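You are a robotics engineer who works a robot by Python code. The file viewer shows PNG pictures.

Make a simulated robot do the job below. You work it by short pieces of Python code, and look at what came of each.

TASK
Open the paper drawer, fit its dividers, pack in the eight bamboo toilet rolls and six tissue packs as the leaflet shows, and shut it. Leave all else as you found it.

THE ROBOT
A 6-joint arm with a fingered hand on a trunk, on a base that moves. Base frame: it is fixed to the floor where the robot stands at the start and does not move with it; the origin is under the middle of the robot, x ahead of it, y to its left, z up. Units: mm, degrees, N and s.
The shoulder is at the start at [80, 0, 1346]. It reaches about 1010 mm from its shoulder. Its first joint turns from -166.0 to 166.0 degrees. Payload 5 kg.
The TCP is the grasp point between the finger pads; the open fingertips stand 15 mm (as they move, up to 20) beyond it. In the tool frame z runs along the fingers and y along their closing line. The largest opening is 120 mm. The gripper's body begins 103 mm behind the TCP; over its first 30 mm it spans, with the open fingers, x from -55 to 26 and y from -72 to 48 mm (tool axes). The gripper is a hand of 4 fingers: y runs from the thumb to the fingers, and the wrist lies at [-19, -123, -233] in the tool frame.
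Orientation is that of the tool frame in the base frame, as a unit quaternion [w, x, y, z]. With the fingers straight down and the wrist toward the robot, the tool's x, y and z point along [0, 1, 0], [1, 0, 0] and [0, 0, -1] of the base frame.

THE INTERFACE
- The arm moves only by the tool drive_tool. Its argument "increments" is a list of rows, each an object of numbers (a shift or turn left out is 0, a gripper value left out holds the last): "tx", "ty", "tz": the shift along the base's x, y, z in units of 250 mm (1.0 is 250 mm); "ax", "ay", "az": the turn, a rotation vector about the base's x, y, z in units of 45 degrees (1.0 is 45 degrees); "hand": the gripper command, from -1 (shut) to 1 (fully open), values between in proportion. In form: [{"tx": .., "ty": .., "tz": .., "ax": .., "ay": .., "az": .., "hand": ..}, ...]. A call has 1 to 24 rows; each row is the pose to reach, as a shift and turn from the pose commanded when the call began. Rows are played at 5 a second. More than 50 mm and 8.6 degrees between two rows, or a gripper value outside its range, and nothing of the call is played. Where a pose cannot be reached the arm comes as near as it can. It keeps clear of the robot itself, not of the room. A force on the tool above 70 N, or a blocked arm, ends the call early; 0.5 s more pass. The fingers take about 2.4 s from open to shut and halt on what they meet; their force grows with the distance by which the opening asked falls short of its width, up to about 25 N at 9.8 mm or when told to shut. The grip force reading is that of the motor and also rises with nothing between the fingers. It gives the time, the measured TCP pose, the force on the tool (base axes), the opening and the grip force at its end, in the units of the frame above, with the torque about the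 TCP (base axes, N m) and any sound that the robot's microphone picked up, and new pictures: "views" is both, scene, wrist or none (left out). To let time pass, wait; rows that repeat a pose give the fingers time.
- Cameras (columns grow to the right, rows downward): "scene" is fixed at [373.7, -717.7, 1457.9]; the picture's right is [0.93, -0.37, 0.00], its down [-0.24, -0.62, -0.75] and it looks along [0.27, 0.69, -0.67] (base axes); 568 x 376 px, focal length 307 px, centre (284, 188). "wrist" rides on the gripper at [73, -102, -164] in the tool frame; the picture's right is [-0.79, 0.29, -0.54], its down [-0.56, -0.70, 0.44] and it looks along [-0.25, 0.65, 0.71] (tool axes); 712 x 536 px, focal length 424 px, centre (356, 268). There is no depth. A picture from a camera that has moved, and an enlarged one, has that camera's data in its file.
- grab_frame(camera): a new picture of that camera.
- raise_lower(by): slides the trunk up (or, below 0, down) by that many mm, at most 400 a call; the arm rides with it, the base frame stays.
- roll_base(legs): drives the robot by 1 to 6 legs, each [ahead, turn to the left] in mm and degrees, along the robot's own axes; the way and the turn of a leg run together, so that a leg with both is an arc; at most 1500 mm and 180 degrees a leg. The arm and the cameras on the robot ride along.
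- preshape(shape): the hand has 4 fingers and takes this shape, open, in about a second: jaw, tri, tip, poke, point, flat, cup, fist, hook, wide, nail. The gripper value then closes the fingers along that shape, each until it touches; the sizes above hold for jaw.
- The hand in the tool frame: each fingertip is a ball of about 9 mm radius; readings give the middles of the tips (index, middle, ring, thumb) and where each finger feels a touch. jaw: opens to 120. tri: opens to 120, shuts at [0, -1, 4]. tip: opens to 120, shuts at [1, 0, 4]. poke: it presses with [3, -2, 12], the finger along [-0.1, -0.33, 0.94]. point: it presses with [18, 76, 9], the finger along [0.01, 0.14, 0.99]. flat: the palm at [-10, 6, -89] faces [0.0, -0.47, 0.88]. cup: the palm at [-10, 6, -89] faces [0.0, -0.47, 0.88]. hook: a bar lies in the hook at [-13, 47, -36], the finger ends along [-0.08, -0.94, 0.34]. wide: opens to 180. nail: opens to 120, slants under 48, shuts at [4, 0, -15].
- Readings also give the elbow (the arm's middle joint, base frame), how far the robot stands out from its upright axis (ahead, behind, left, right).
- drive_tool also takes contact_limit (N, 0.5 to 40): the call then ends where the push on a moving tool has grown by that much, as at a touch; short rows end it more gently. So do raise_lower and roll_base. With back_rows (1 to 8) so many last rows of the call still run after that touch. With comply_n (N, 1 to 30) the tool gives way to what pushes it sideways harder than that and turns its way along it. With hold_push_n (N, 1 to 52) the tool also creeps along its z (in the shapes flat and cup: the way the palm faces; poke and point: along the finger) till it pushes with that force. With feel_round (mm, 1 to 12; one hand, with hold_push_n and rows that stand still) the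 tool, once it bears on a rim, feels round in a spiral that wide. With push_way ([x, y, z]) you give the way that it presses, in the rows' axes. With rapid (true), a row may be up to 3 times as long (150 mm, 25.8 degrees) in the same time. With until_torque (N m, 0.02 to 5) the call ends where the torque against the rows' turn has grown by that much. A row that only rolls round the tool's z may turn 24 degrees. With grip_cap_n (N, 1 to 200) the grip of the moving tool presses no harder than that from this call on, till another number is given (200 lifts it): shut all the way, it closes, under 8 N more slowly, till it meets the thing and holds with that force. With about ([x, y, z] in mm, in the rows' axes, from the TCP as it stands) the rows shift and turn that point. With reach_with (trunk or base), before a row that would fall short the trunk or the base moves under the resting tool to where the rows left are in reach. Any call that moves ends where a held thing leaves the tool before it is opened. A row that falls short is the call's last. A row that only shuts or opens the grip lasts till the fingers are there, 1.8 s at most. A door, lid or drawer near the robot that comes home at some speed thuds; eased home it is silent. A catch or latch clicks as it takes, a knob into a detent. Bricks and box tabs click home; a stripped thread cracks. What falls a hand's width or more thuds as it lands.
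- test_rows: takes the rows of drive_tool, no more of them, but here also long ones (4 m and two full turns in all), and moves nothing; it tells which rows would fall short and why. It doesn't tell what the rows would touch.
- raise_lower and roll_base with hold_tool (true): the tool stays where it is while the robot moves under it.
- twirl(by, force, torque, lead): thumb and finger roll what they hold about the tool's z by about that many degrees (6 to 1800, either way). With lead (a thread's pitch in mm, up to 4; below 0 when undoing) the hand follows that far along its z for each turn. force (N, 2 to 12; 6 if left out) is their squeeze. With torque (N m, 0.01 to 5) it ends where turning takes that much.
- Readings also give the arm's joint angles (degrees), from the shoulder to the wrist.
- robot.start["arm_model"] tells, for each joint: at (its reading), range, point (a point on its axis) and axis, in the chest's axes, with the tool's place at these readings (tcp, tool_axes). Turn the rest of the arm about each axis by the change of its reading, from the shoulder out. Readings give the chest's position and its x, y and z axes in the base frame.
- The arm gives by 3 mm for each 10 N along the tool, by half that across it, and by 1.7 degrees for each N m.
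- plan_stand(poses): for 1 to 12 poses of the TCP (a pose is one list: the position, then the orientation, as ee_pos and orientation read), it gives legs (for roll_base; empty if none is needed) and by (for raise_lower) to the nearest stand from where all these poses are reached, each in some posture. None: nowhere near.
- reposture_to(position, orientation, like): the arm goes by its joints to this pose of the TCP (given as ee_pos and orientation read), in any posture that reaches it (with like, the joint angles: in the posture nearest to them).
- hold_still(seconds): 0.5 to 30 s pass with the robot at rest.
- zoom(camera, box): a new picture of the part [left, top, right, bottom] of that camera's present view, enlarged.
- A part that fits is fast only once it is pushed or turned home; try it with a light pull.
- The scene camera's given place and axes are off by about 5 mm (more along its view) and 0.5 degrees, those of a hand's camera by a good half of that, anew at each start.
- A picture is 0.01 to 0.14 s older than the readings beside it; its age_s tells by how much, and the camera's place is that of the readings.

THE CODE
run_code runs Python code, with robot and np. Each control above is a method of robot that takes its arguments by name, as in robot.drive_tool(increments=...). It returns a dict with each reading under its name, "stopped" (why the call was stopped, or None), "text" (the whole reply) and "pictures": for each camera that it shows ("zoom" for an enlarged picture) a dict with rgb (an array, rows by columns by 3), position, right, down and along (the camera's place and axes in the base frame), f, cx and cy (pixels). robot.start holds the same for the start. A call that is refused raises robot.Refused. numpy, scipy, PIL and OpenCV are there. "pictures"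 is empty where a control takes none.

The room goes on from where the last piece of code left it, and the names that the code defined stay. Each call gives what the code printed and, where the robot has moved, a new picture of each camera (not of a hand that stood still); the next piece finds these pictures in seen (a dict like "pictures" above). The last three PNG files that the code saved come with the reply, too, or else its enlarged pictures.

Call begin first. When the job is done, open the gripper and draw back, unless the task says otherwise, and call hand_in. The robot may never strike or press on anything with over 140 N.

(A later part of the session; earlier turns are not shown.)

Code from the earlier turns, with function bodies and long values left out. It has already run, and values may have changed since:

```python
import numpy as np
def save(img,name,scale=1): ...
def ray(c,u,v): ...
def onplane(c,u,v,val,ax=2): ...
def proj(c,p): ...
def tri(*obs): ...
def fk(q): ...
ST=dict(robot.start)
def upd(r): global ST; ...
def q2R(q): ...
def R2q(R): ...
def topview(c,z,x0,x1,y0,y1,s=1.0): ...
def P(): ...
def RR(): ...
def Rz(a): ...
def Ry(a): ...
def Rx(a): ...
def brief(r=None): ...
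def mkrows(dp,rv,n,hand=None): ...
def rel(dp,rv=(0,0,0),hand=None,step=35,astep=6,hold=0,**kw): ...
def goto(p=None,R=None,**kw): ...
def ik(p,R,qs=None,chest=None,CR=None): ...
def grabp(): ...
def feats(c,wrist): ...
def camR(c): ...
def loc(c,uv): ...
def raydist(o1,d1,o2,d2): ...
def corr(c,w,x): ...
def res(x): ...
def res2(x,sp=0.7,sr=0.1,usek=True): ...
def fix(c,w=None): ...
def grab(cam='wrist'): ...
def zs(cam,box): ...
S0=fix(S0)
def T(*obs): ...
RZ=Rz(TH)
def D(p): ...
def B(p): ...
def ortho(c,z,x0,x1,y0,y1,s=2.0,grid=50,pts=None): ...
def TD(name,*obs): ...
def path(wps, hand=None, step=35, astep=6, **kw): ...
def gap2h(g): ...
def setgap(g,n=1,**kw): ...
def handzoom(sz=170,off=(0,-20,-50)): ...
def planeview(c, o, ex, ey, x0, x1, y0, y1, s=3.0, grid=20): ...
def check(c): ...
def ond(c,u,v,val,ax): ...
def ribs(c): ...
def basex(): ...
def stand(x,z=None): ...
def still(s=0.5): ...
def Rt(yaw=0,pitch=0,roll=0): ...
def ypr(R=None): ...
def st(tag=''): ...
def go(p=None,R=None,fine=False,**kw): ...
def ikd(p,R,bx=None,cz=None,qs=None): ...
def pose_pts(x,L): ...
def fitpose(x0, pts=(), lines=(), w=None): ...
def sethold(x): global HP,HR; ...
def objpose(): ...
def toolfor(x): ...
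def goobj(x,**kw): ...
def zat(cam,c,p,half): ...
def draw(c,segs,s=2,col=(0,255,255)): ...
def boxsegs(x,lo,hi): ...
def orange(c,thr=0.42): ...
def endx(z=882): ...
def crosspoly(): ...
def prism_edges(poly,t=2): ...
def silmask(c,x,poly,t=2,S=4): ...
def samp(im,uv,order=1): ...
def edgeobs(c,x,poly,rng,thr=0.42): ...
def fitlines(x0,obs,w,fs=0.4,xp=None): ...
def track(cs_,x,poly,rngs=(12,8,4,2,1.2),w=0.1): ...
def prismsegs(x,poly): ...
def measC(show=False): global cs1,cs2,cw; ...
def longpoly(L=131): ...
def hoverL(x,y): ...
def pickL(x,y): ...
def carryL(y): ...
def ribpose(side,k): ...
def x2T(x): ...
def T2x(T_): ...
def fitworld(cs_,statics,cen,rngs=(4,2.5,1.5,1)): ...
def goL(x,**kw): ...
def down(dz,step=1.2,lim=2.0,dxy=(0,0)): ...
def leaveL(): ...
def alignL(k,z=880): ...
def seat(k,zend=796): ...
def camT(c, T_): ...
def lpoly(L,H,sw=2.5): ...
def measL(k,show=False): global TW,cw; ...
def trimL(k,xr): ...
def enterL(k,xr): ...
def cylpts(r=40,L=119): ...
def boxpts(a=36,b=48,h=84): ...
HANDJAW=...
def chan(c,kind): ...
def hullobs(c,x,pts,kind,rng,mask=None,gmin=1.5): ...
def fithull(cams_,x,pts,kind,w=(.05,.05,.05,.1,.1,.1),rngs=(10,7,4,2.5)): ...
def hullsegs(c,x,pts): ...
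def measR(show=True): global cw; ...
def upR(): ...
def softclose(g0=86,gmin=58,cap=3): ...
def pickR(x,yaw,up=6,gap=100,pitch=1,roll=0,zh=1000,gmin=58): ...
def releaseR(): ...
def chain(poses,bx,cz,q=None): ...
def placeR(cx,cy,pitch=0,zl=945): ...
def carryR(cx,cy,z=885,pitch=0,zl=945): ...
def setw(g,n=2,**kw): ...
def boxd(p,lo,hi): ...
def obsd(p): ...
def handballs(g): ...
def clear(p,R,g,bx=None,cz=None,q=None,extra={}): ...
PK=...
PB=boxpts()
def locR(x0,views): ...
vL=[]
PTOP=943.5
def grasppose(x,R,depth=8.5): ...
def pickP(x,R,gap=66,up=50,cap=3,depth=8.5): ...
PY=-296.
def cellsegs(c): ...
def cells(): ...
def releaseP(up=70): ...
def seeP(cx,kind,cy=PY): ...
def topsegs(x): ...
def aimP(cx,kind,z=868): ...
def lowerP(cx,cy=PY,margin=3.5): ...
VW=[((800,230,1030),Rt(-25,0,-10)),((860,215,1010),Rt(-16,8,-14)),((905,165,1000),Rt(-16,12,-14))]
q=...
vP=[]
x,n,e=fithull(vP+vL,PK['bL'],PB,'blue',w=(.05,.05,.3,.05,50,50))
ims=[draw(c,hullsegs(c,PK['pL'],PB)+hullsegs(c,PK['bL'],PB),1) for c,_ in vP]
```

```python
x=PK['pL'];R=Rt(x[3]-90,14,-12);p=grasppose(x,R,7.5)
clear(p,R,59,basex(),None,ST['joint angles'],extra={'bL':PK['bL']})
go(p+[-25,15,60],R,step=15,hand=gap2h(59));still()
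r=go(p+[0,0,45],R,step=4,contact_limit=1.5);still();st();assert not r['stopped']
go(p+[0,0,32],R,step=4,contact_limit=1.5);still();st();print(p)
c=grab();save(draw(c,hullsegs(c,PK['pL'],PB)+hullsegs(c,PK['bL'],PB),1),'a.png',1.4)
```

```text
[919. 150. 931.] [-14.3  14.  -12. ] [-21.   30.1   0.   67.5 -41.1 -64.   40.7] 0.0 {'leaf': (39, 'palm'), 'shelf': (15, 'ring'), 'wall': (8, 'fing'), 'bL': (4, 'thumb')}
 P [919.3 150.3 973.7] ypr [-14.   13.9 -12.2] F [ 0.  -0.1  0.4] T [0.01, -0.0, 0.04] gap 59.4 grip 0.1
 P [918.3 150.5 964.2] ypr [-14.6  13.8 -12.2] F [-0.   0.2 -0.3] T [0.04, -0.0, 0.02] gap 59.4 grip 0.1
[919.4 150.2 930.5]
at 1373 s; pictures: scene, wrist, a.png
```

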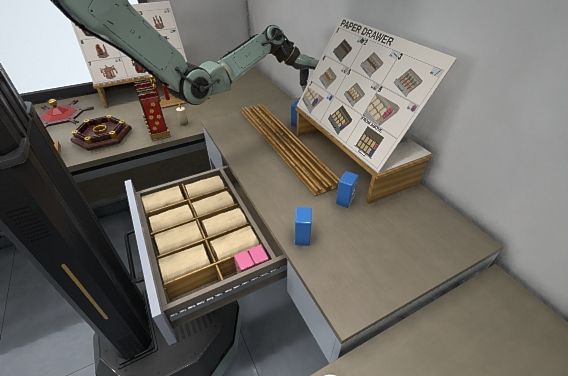

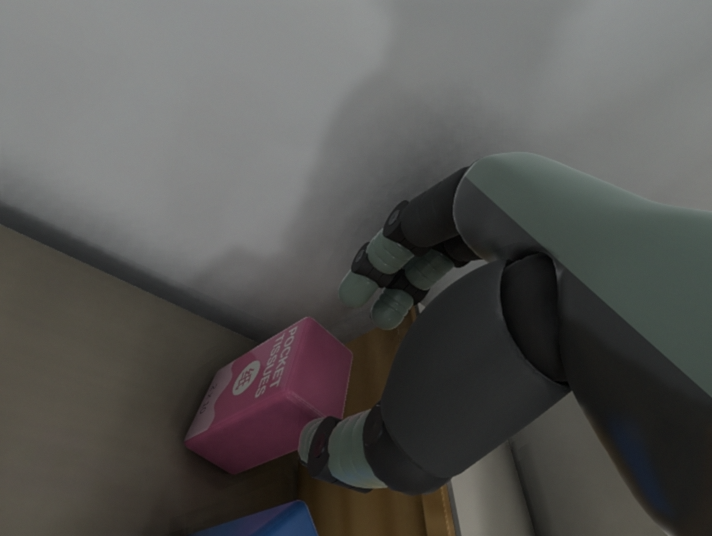

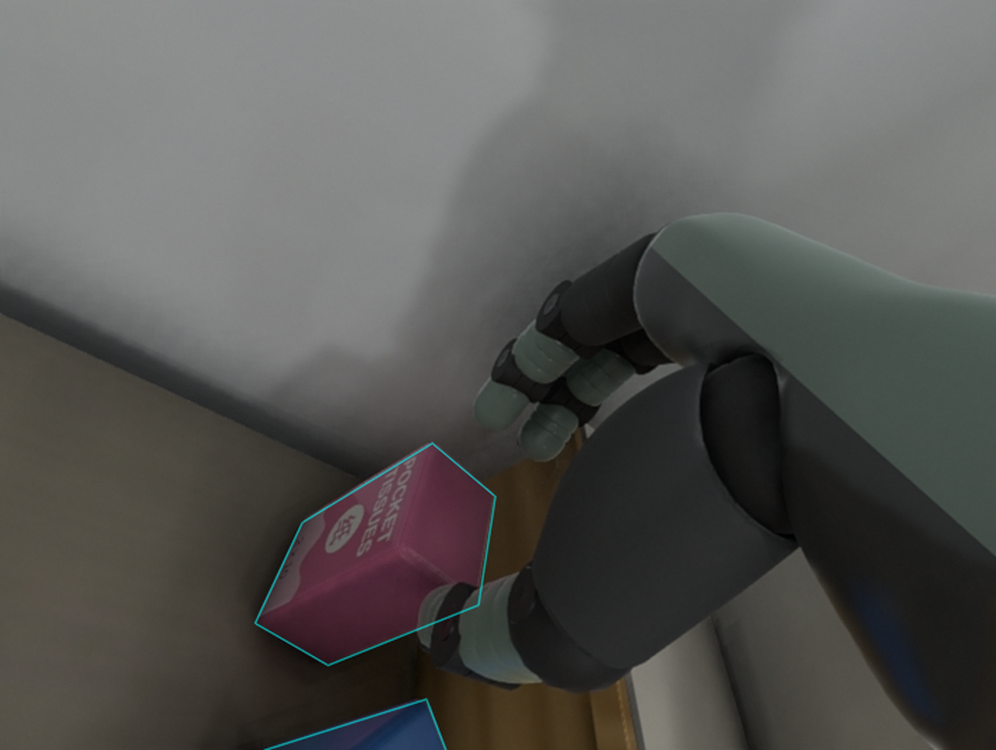

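```python
r=go(p+[0,0,14],R,step=2.5,contact_limit=1.3);still();st();assert not r['stopped']
r=go(p,R,step=2.5,contact_limit=1.3);still();st();assert not r['stopped']
c=grab();save(draw(c,hullsegs(c,PK['pL'],PB)+hullsegs(c,PK['bL'],PB),1),'a.png',1.4)
softclose(56,36,3)
sethold(np.array([x[0],x[1],PTOP-42,x[3],0,0.]))
rel((0,0,8),step=2);still(2);st('lifted')
```

```text
P [919.6 151.6 945. ] ypr [-14.2  14.3 -11.9] F [-0.2 -0.5 -0.1] T [0.01, 0.02, -0.01] gap 59.4 grip 0.1
 P [919.8 149.2 930.1] ypr [-14.4  13.9 -11.7] F [-0.1  0.2  0.3] T [0.0, 0.01, -0.02] gap 59.4 grip 0.1
closed at cmd 48 P [919.8 149.2 930. ] ypr [-14.4  13.9 -11.7] F [-0.   0.2  0.5] T [0.01, -0.0, 0.0] gap 51.1 grip 3.2
    [33.9, 34.8, -8.1, -35.8]
lifted P [921.4 148.5 938.7] ypr [-14.4  13.9 -11.7] F [ 0.1  0.1 -0.2] T [-0.01, 0.01, 0.0] gap 51.1 grip 3.3
at 1385 s; pictures: scene, wrist, a.png
```

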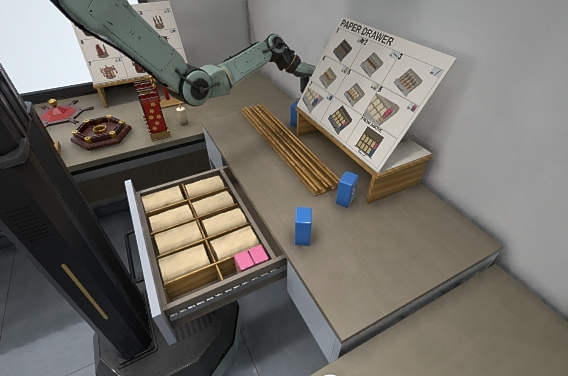

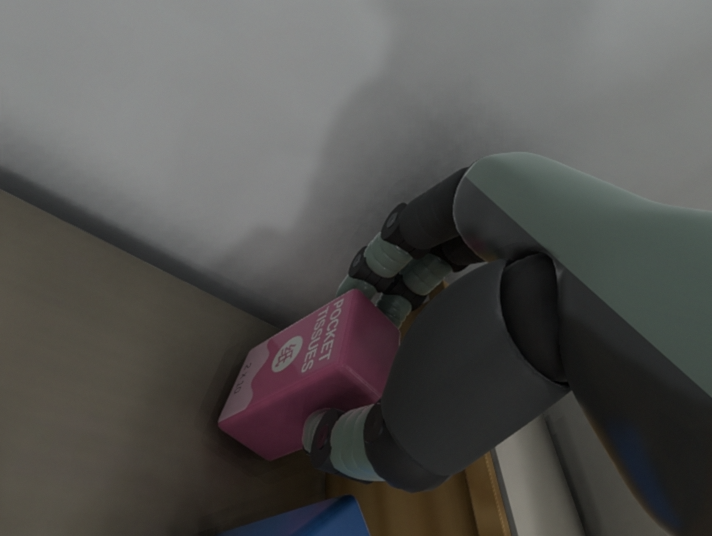

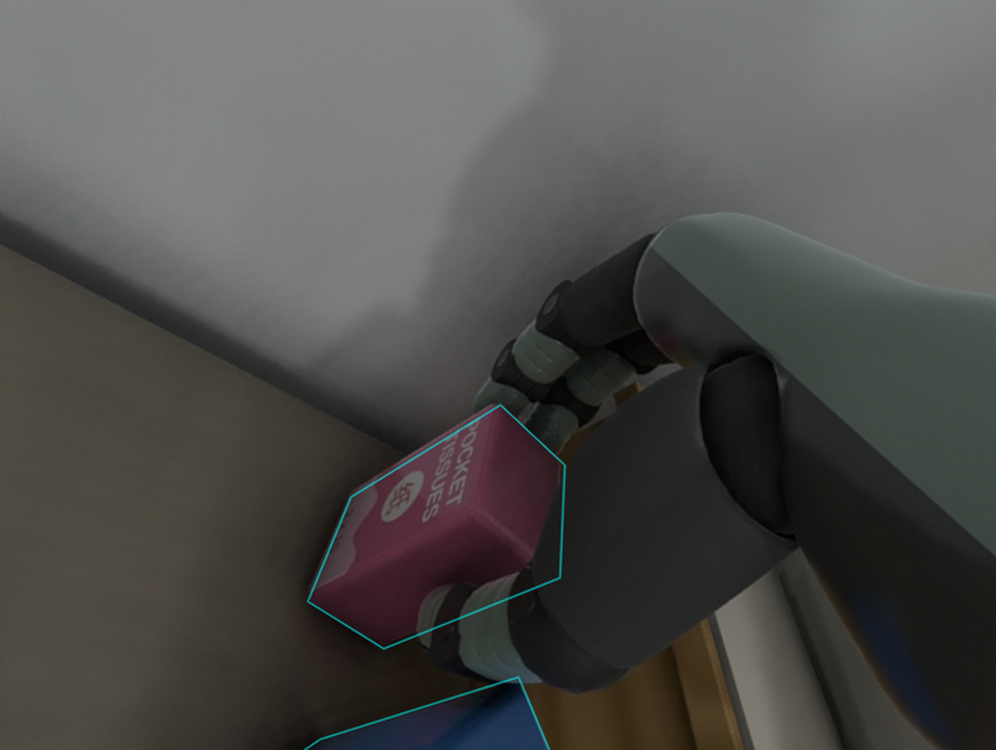

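```python
go((918,156,962),None,step=6);go((905,255,985),None,step=12);go((790,260,1000),None,step=20)
stand(-140)
upd(robot.raise_lower(by=float(1552-ST['chest position'][2]),hold_tool=True));st();print(basex(),ST['joint angles'])
q=ST['joint angles']
W=[[420,0,975,60,0,0],[390,-220,940,20,0,0],[378,-296,900,0,0,0]]
for xx in W:
    p,R=toolfor(np.array(xx,float));q,e,el,_=ikd(p,R,qs=q);print(p,ypr(R),q,e)
for xx in W: goobj(xx,step=18,astep=5)
xh=aimP(376,'pink')
```

```text
P [509.9 253.3 998.8] ypr [-14.5  13.8 -11.8] F [ 0.2  0.3 -0.2] T [0.01, -0.01, -0.03] gap 50.0 grip 3.0
-140.2441419640345 [-37.6, 20.7, 0.0, 77.4, -47.3, -75.7, 52.9]
[ 419.6    0.3 1003.5] [-30.   13.9 -11.7] [-17.3  -1.9   0.  107.9 -44.2 -77.7  43.8] 0.0
[ 389.9 -219.5  968.5] [-70.   13.9 -11.7] [  6.9   5.9   0.   93.  -50.1 -84.3  59.6] 0.0
[ 378.  -295.5  928.5] [-90.   13.9 -11.7] [ 15.1  15.4   0.   73.6 -52.  -87.3  74.7] 0.0
 P [ 375.2 -296.1  895.8] ypr [-89.9  13.8 -12. ] F [-0.4 -0.2 -0.7] T [-0.01, -0.02, 0.03] gap 49.9 grip 3.2
[ 375.  -296.6  867.3    0.1    0.3    0.1] [ 376.6 -297.1  868.7   -0.8    1.3   -1. ] 54 0.24
at 1406 s; pictures: scene, wrist, a.png, b.png
```

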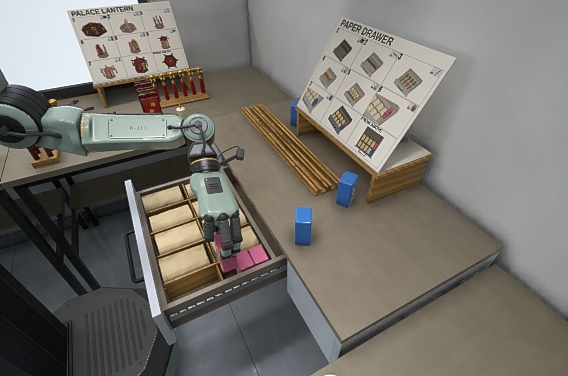

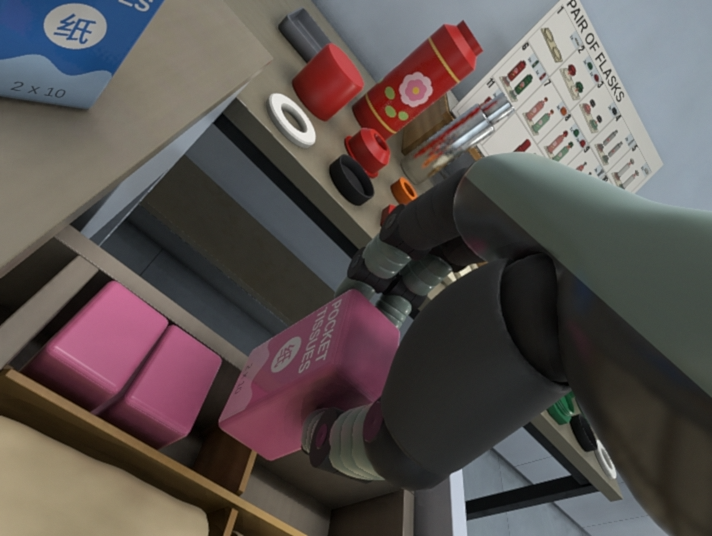

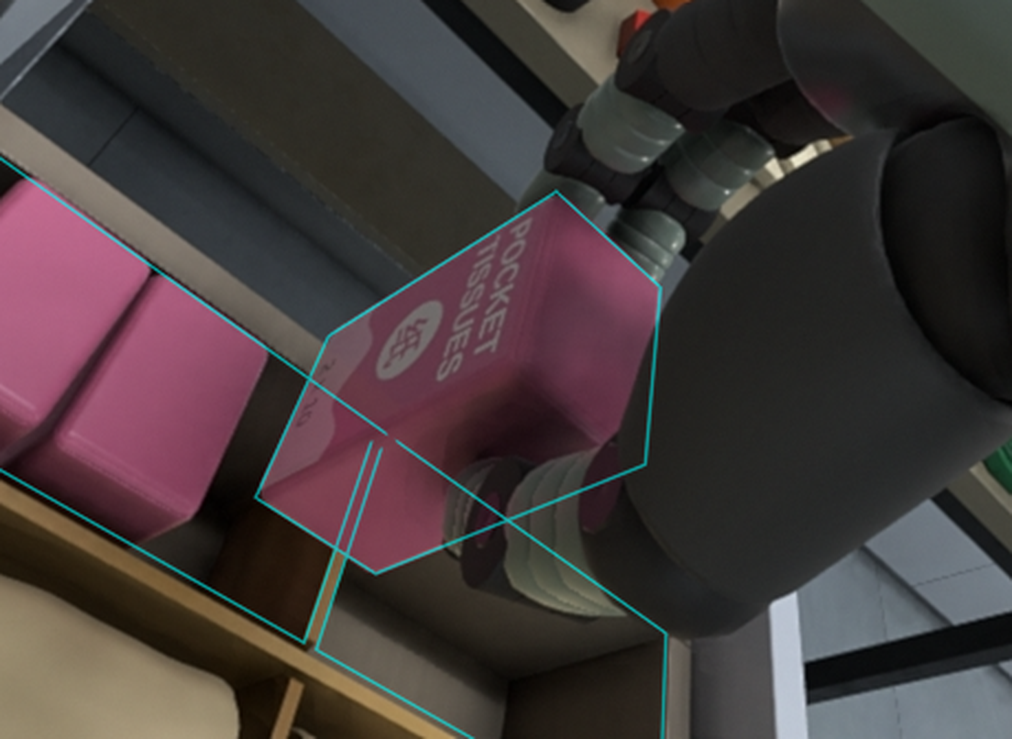

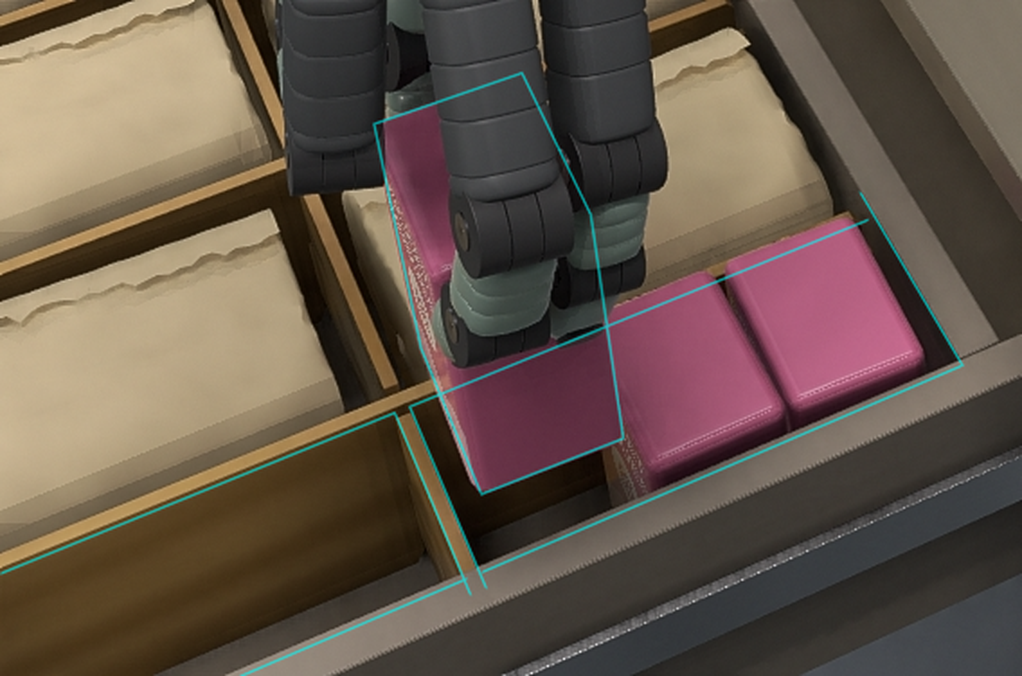

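```python
sethold(np.array([376.6,-297,868.5,-0.6,1.0,-0.7]))
ok=lowerP(376.3);print(ok)
if ok:
    releaseP(80);cs_=seeP(376.3,'pink')
```

```text
!! P [ 373.5 -297.   852. ] ypr [-89.5  12.9 -11.2] F [-0.3  0.6 -0.8] T [0.09, -0.03, 0.04] gap 49.5 grip 3.3 | stopped in row 4: the force on the tool changed by as much as was asked; the commanded pose now lies on the row's line, as far along as the tool got
 P [ 373.5 -297.1  852.1] ypr [-89.5  12.9 -11.2] F [-0.1  0.9 -0.8] T [0.05, 0.01, 0.02] gap 49.5 grip 2.7
target [ 374.4 -295.5  820.7] pack [ 375.4 -297.5  824.8   -0.     0.2    0.2] bottom over floor 56.8
False
at 1412 s; pictures: scene, wrist, b.png
```

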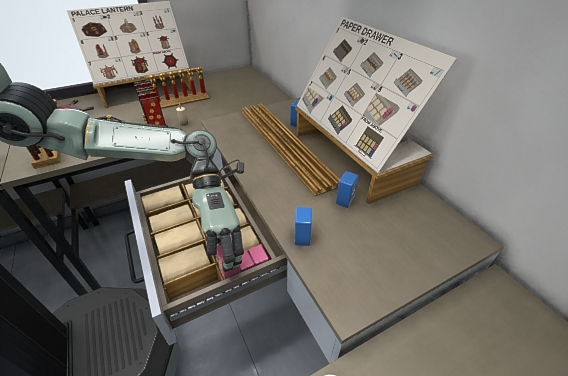

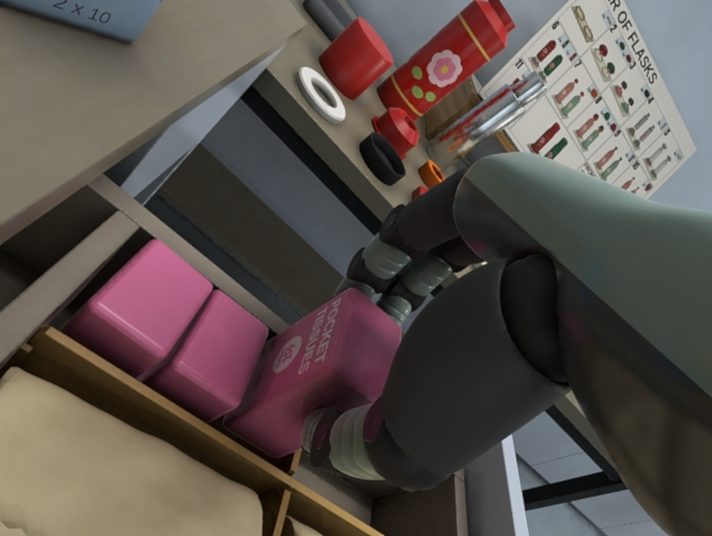

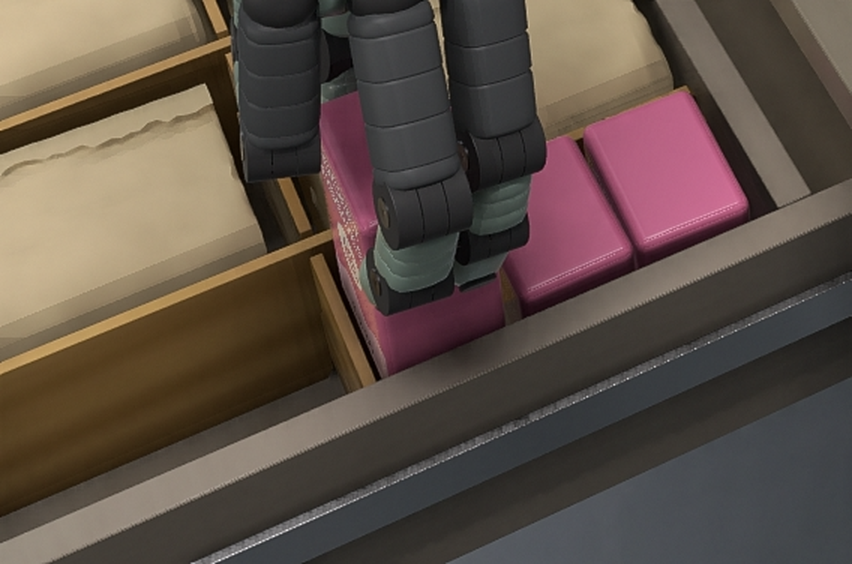

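```python
p,R=toolfor(np.array([377.2,-294.6,826,0,0,0.]))
go(p,R,hold=1);still();st()
pe=np.array([p[0],p[1],820.7])
for pt in (pe+[0,0,16],pe+[0,0,6],pe):
    r=go(pt,R,step=2,contact_limit=1.5);still();st()
    if r['stopped']: break
print(objpose())
save(zat('scene',S0,(376,PY,800),34)['rgb'],'b.png',1.5)
```

```text
P [ 375.3 -294.5  854.8] ypr [-89.5  13.2 -10.7] F [-0.   0.4 -0.3] T [0.02, 0.02, 0.05] gap 49.4 grip 2.7
!! P [ 376.8 -292.9  848.3] ypr [-89.6  13.1 -10.7] F [ 0.4  0.7 -0.6] T [0.03, 0.02, 0.0] gap 49.1 grip 3.2 | stopped in row 5: the force on the tool changed by as much as was asked; the commanded pose now lies on the row's line, as far along as the tool got
 P [ 376.5 -293.5  849.1] ypr [-89.6  13.1 -10.7] F [ 0.2  0.7 -0.3] T [0.06, 0.01, -0.01] gap 49.0 grip 2.6
[ 378.6 -294.   821.8   -0.1   -0.2   -0. ]
at 1415 s; pictures: scene, wrist, b.png
```

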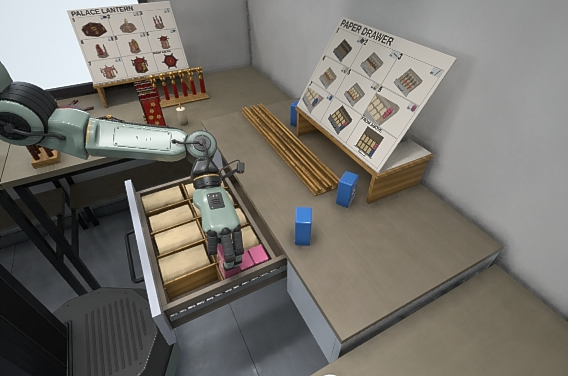

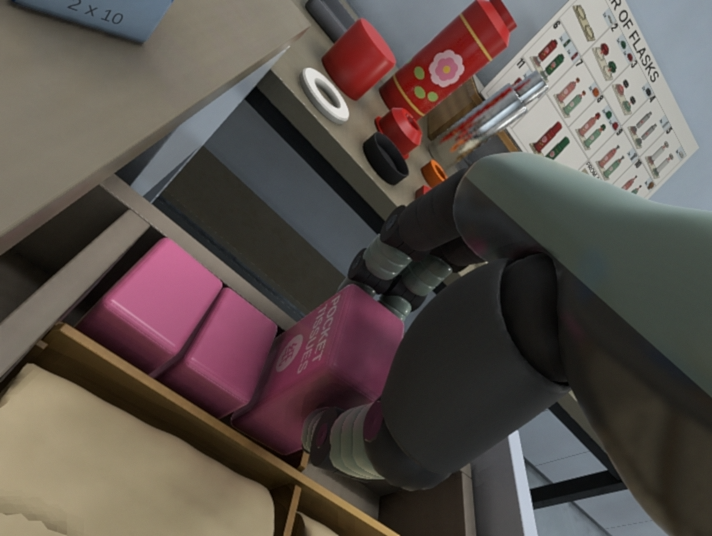

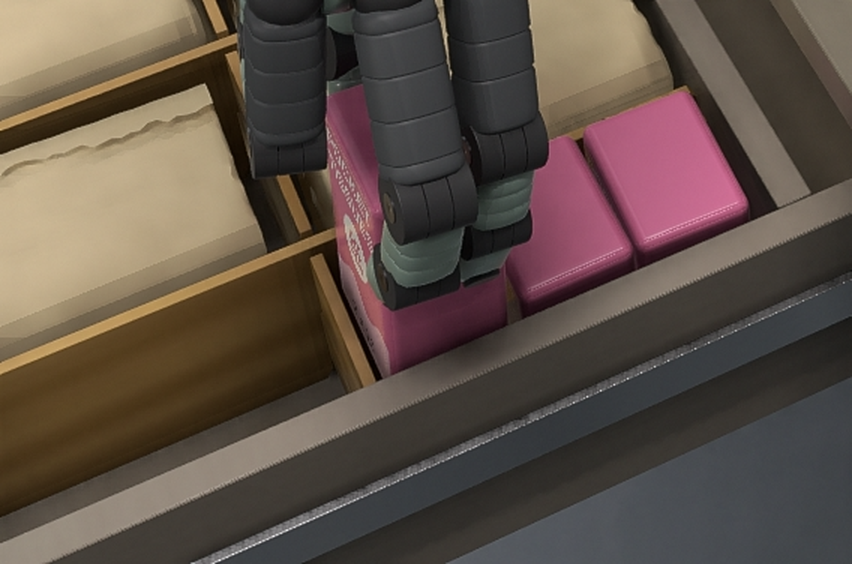

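```python
c=grab();cz_=camT(zat('scene',S0,(376,PY,830),26),np.eye(4))
x0=objpose()
def boxsegs(x):
    C=np.array([[a,b,c_] for a in (-18,18) for b in (-24,24) for c_ in (-42,42)],float);pw=pose_pts(x,C)
    return [(pw[i],pw[j]) for i in range(8) for j in range(i) if np.sum(C[i]!=C[j])==1]
save(draw(c,boxsegs(x0),3)[750:1500,550:1400],'a.png');save(draw(cz_,boxsegs(x0),1.7),'b.png')
still(2);st();print(ST['fingertips'],[l for l in ST['text'].split('\n') if 'touch' in l])
```

```text
P [ 376.4 -293.5  849.1] ypr [-89.6  13.1 -10.7] F [ 0.1  0.5 -0.2] T [0.01, 0.02, -0.04] gap 48.5 grip 1.9
[[10.4, 33.3, 4.8], [-11.2, 33.5, 5.1], [-32.7, -6.5, -69.4], [-0.1, -36.1, 4.4]] ['touch: [[11.2, 24.8, 4.1], [-11.8, 26.3, 4.3], -, [-0.1, -26.5, 5.0]]']
at 1417 s; pictures: scene, wrist, a.png, b.png
```

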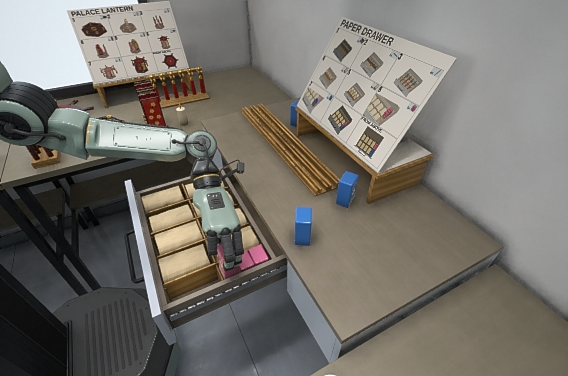

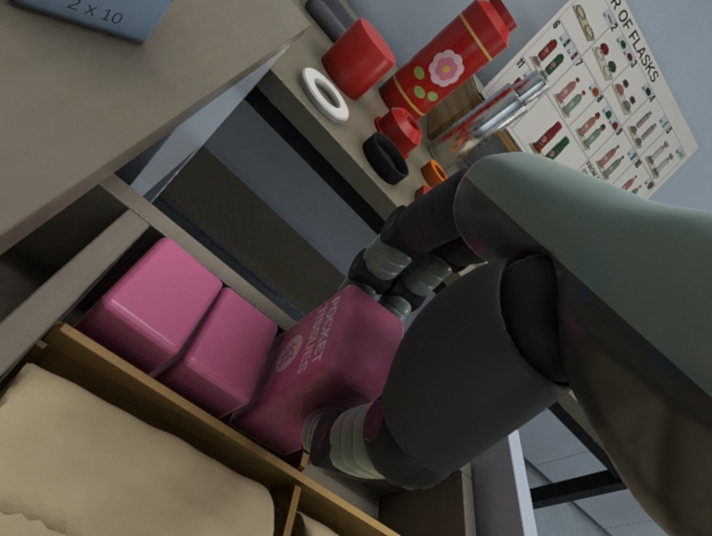

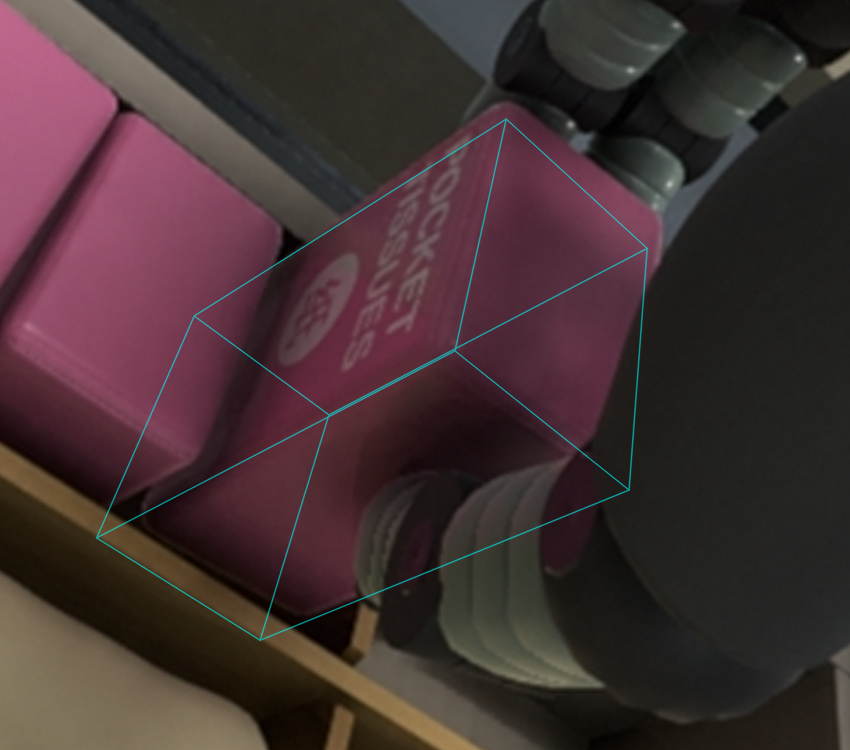

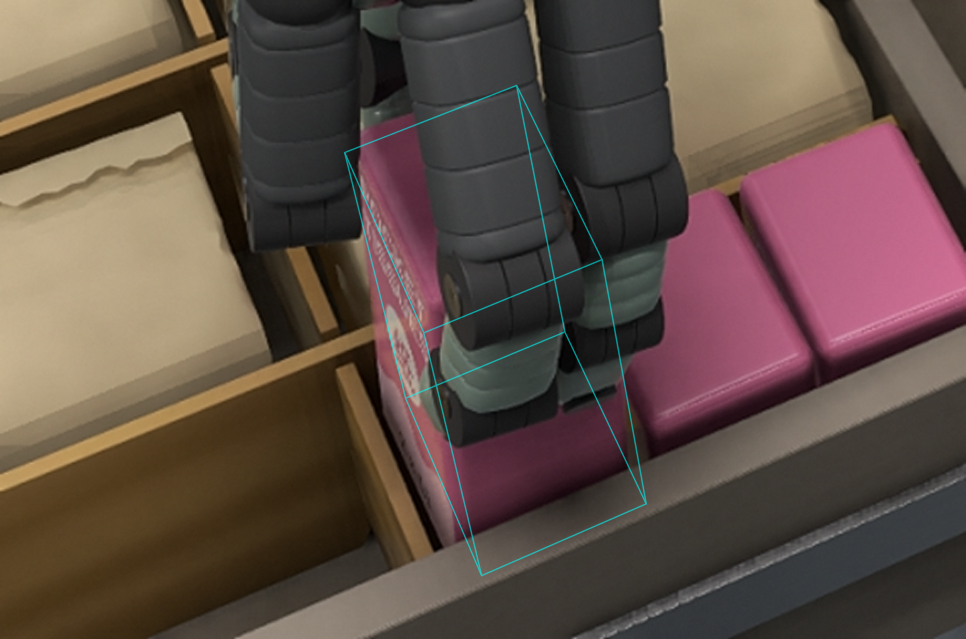

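```python
setgap(44,2,grip_cap_n=3)
rel((0,0,45),step=5);still(1);st()
cs_=[(grab(),HANDJAW),(camT(zat('scene',S0,(376,PY,850),30),np.eye(4)),None)]
x0=objpose()+np.array([-1,-2,5,0,4,-5]);x,n,e=fithull(cs_,x0,PB,'pink',w=(.05,.05,.05,.1,.1,.1),rngs=(10,7,4,2.5));print(objpose(),x,n,e)
save(draw(cs_[0][0],boxsegs(x),3)[750:1500,550:1400],'a.png');save(draw(cs_[1][0],boxsegs(x),1.7),'b.png')
save(zat('scene',S0,(360,-315,780),14)['rgb'],'c.png',1.5)
```

```text
P [ 377.3 -292.2  893.7] ypr [-89.5  13.4 -10.8] F [-0.  -0.  -0.6] T [-0.02, 0.01, 0.01] gap 50.2 grip 3.1
[ 379.3 -292.9  866.4    0.1   -0.1   -0.2] [ 377.6 -295.4  869.4    1.3    3.2   -4.9] 52 0.34
at 1421 s; pictures: scene, wrist, a.png, b.png, c.png
```

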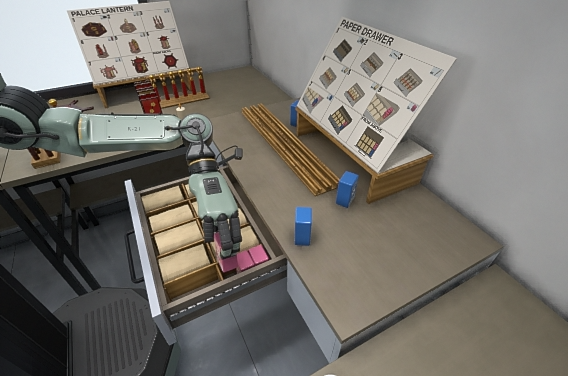

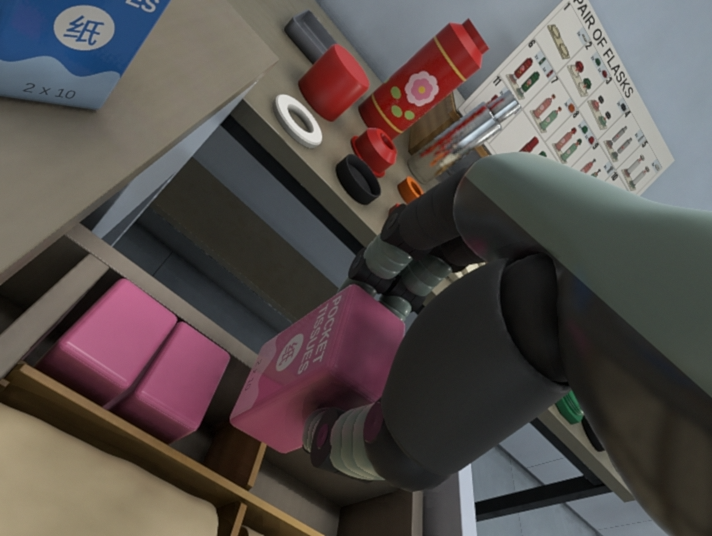

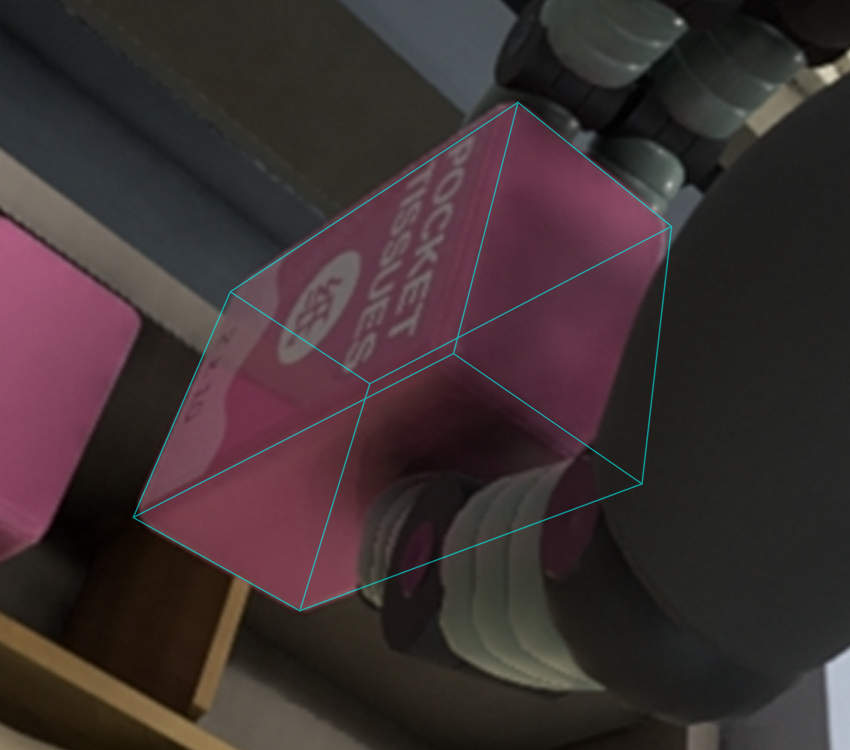

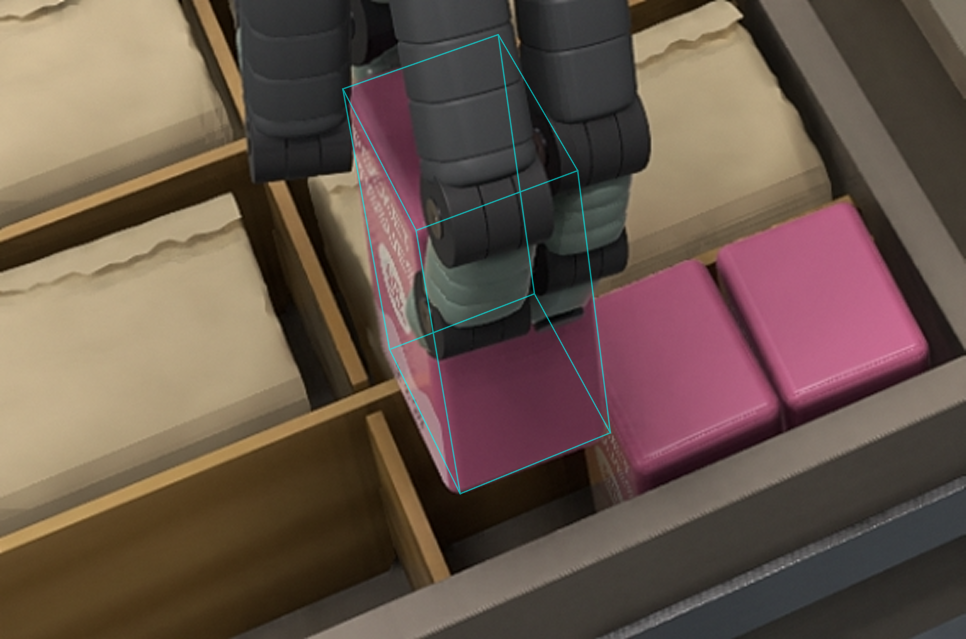

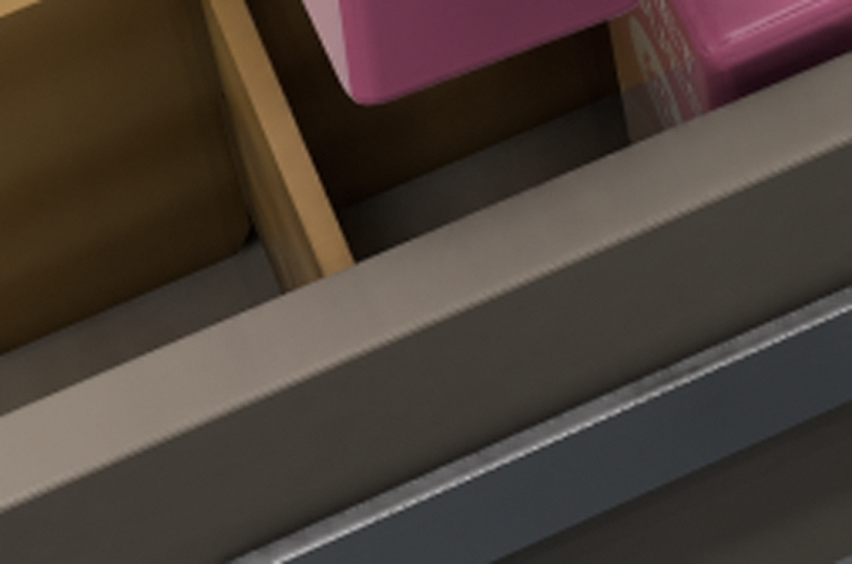

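```python
sethold(x)
ok=lowerP(377.6,-294.2);print(ok)
c=grab();save(draw(c,boxsegs(objpose()),3)[750:1500,550:1400],'a.png')
```

```text
P [ 376.  -293.8  816.3] ypr [-91.9   8.1  -7.5] F [0.3 0.2 0.2] T [0.01, 0.01, -0.04] gap 50.2 grip 2.9
target [ 376.  -293.1  816.4] pack [ 377.7 -294.8  791.9   -0.4   -0.2    0.3] bottom over floor 23.9
True
at 1432 s; pictures: scene, wrist, b.png, a.png
```

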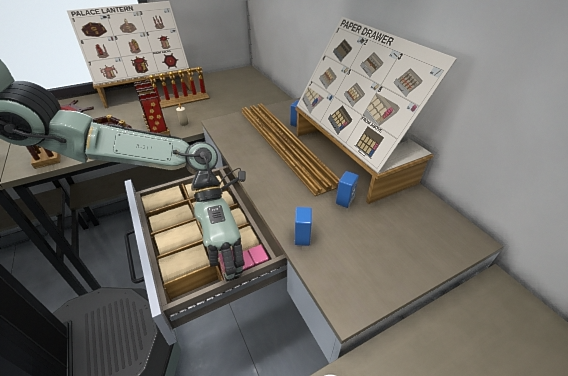

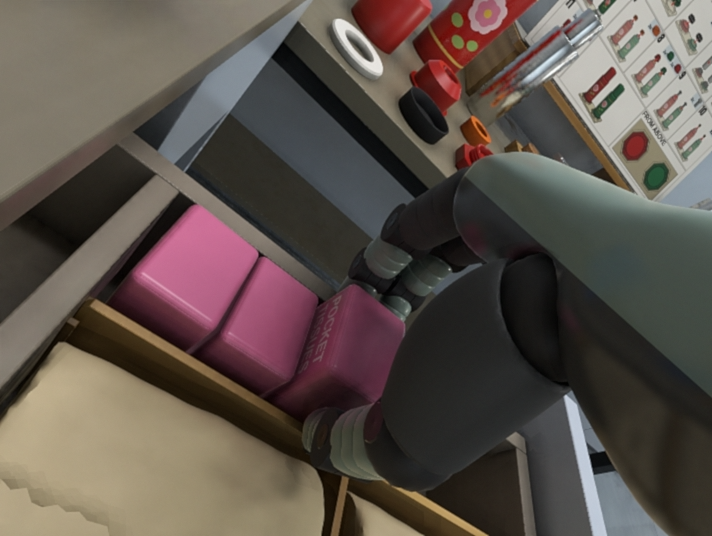

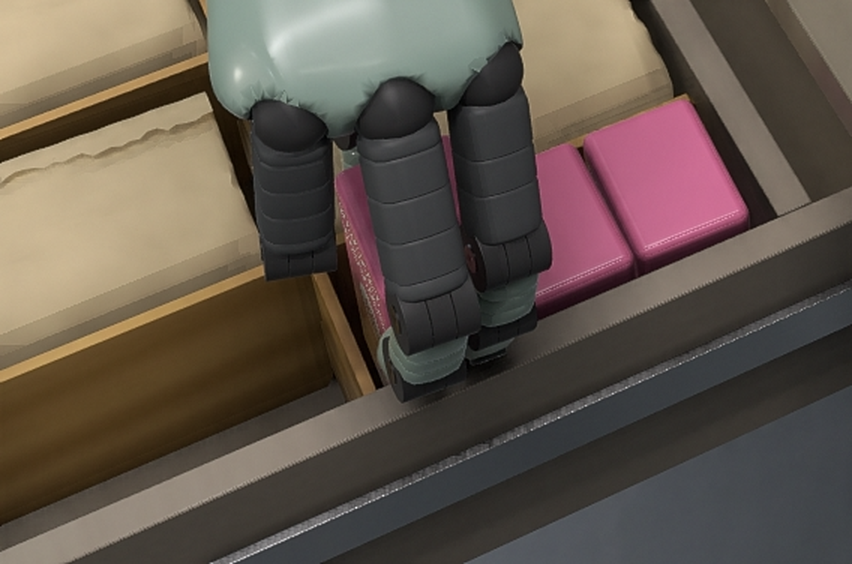

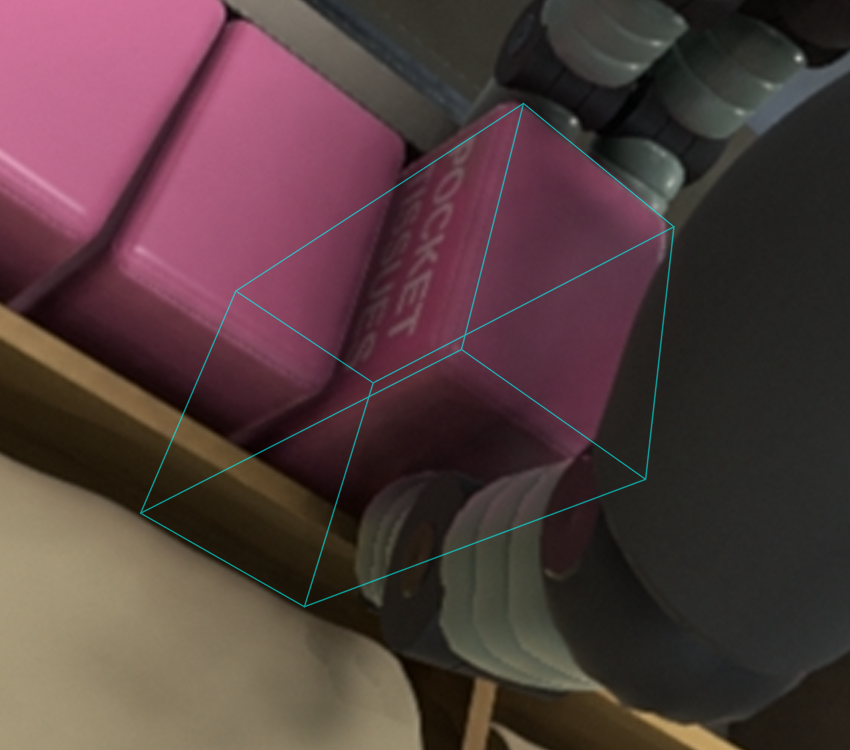

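```python
releaseP(90);cs_=seeP(377.6,'pink')
```

```text
open P [ 376.  -293.7  816.2] ypr [-91.9   8.1  -7.5] F [ 0.1 -0.1  0.2] T [0.0, 0.01, 0.02] gap 61.6 grip 0.1
 P [ 374.6 -293.1  905.9] ypr [-91.9   8.1  -7.5] F [ 0.   0.  -0.8] T [0.02, -0.03, 0.0] gap 61.7 grip 0.0
at 1440 s; pictures: scene, wrist, a.png, b.png
```

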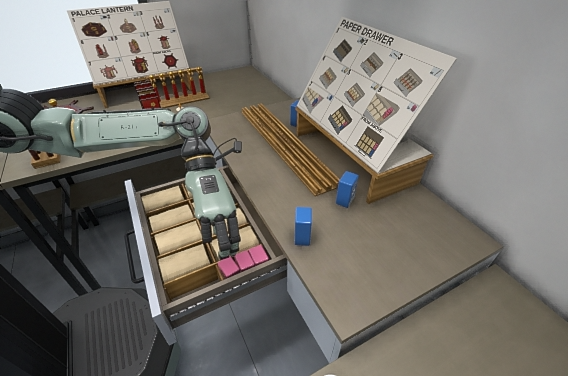

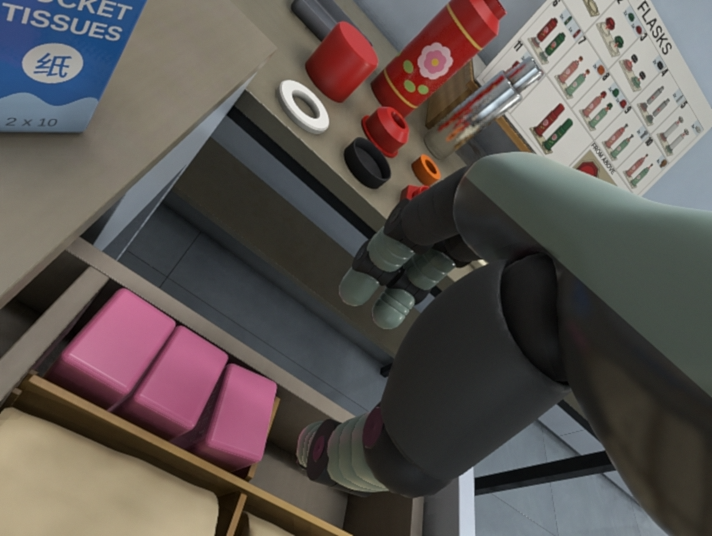

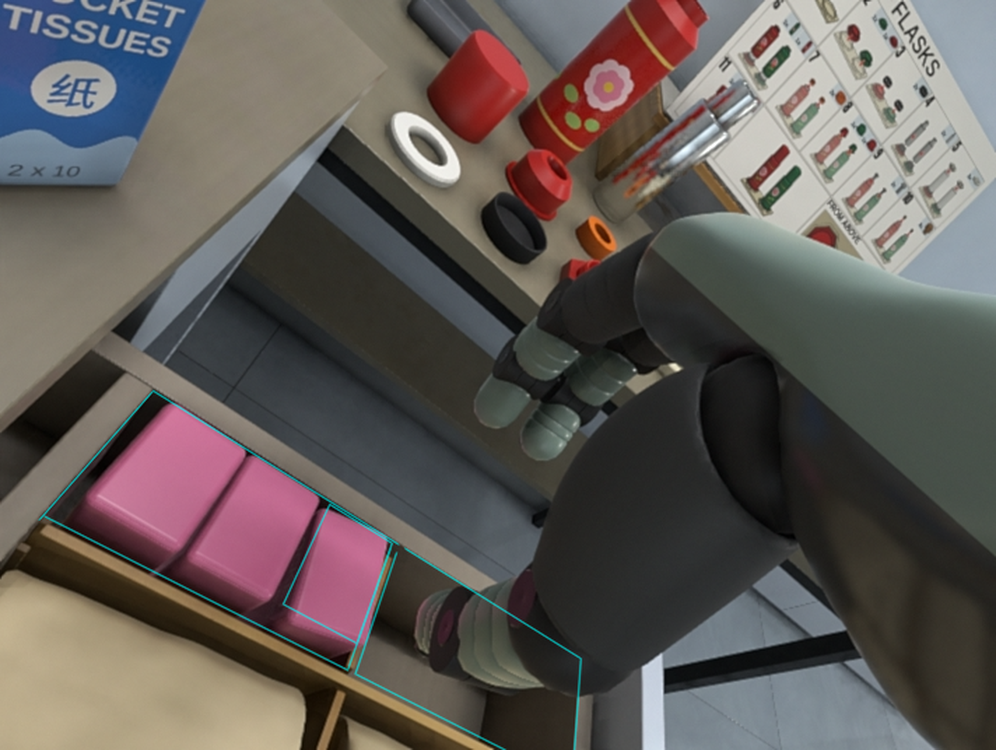

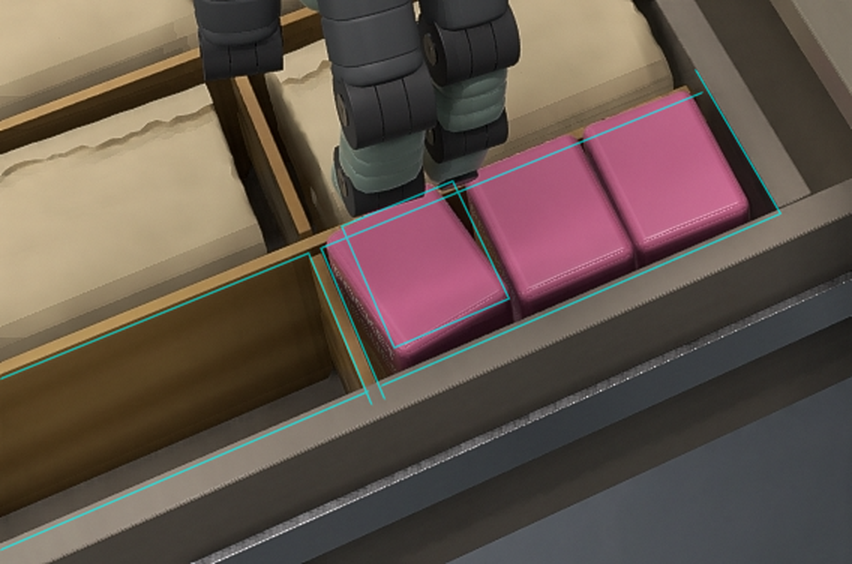

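```python
x=PK['bF']
for yw in (x[3]-90,x[3]+90):
  for bx in (-140,-60,0):
    R=Rt(yw,5,0);p=grasppose(x,R);clear(p,R,62,bx,1552,ST['joint angles'],extra={'bM':PK['bM']});clear(p+[0,0,70],R,62,bx,1552,ST['joint angles'],extra={'bM':PK['bM']})
x=PK['bM']
for yw in (x[3]-90,x[3]+90):
  for pit,rol in ((5,0),(8,0),(5,8),(5,-8)):
    R=Rt(yw,pit,rol);p=grasppose(x,R);clear(p,R,62,60,1500,ST['joint angles'])
```

```text
[ 562. -339.  937.] [-119.4    5.     0. ] [ 18.3  54.5   0.   11.9 -41.4 -71.9 115.1] 38.3 {}
[ 562. -339. 1007.] [-119.4    5.     0. ] [ 17.8  59.6   0.   11.9 -40.9 -80.4 111.7] 17.4 {}
[ 562. -339.  937.] [-119.4    5.     0. ] [ 19.6  46.    0.   26.5 -41.5 -83.8 109.2] 0.0 {}
[ 562. -339. 1007.] [-119.4    5.     0. ] [ 19.6  40.2   0.   49.9 -41.6 -97.   97.6] 0.0 {}
[ 562. -339.  937.] [-119.4    5.     0. ] [ 21.7  30.5   0.   55.5 -41.5 -92.5  98.9] 0.0 {}
[ 562. -339. 1007.] [-119.4    5.     0. ] [  21.7   29.6    0.    68.9  -42.6 -101.8   90.5] 0.0 {}
[ 562. -339.  937.] [60.6  5.   0. ] [  39.4   55.4    0.    11.9   42.1  -67.3 -114.2] 56.3 {}
[ 562. -339. 1007.] [60.6  5.   0. ] [  39.9   60.4    0.    11.9   41.3  -75.4 -110.5] 36.3 {}
[ 562. -339.  937.] [60.6  5.   0. ] [  44.3   54.2    0.    11.9   40.8  -76.3 -117.3] 23.3 {}
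[ 562. -339. 1007.] [60.6  5.   0. ] [  44.6   59.2    0.    11.9   40.5  -84.7 -113.4] 3.1 {}
[ 562. -339.  937.] [60.6  5.   0. ] [  48.4   53.     0.    11.9   39.8  -82.7 -120. ] 1.2 {}
[ 562. -339. 1007.] [60.6  5.   0. ] [  48.4   42.5    0.    45.7   40.3 -100.8 -105.1] 0.0 {}
[ 737. -279.  937.] [-147.7    5.     0. ] [ 15.7  59.3   0.   11.9 -29.6 -92.9 135.3] 35.8 {'leaf': (-24, 'wrist'), 'shelf': (-6, 'thumb')}
[ 737. -279.  935.] [-147.7    8.     0. ] [ 15.1  58.9   0.   11.9 -31.3 -93.5 135.6] 42.5 {'leaf': (-37, 'wrist'), 'shelf': (-7, 'thumb')}
[ 736. -279.  936.] [-147.7    5.     8. ] [ 14.   58.1   0.   11.9 -33.7 -91.1 141.1] 24.4 {'leaf': (-30, 'cam'), 'shelf': (-4, 'thumb')}
[ 737. -280.  936.] [-147.7    5.    -8. ] [ 17.4  60.    0.   11.9 -26.  -94.3 130.1] 49.5 {'leaf': (-40, 'wrist'), 'shelf': (-7, 'thumb')}
[ 736. -279.  937.] [32.3  5.   0. ] [ 38.1  37.    0.   52.9  40.2 -76.5 -74.8] 0.0 {'leaf': (-8, 'fing'), 'shelf': (-11, 'fing')}
[ 736. -280.  935.] [32.3  8.   0. ] [ 39.2  36.4   0.   52.3  43.6 -75.6 -77.1] 0.0 {'leaf': (-5, 'fing'), 'shelf': (-11, 'fing')}
[ 736. -280.  936.] [32.3  5.   8. ] [ 39.1  45.2   0.   36.2  43.2 -77.1 -76.8] 0.0 {'leaf': (-11, 'fing'), 'shelf': (-11, 'fing')}
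[ 736. -279.  936.] [32.3  5.  -8. ] [ 37.   31.    0.   63.3  37.5 -73.1 -75.4] 0.0 {'leaf': (-5, 'fing'), 'shelf': (-11, 'fing')}
at 1440 s; pictures: none, as the robot has not moved
```

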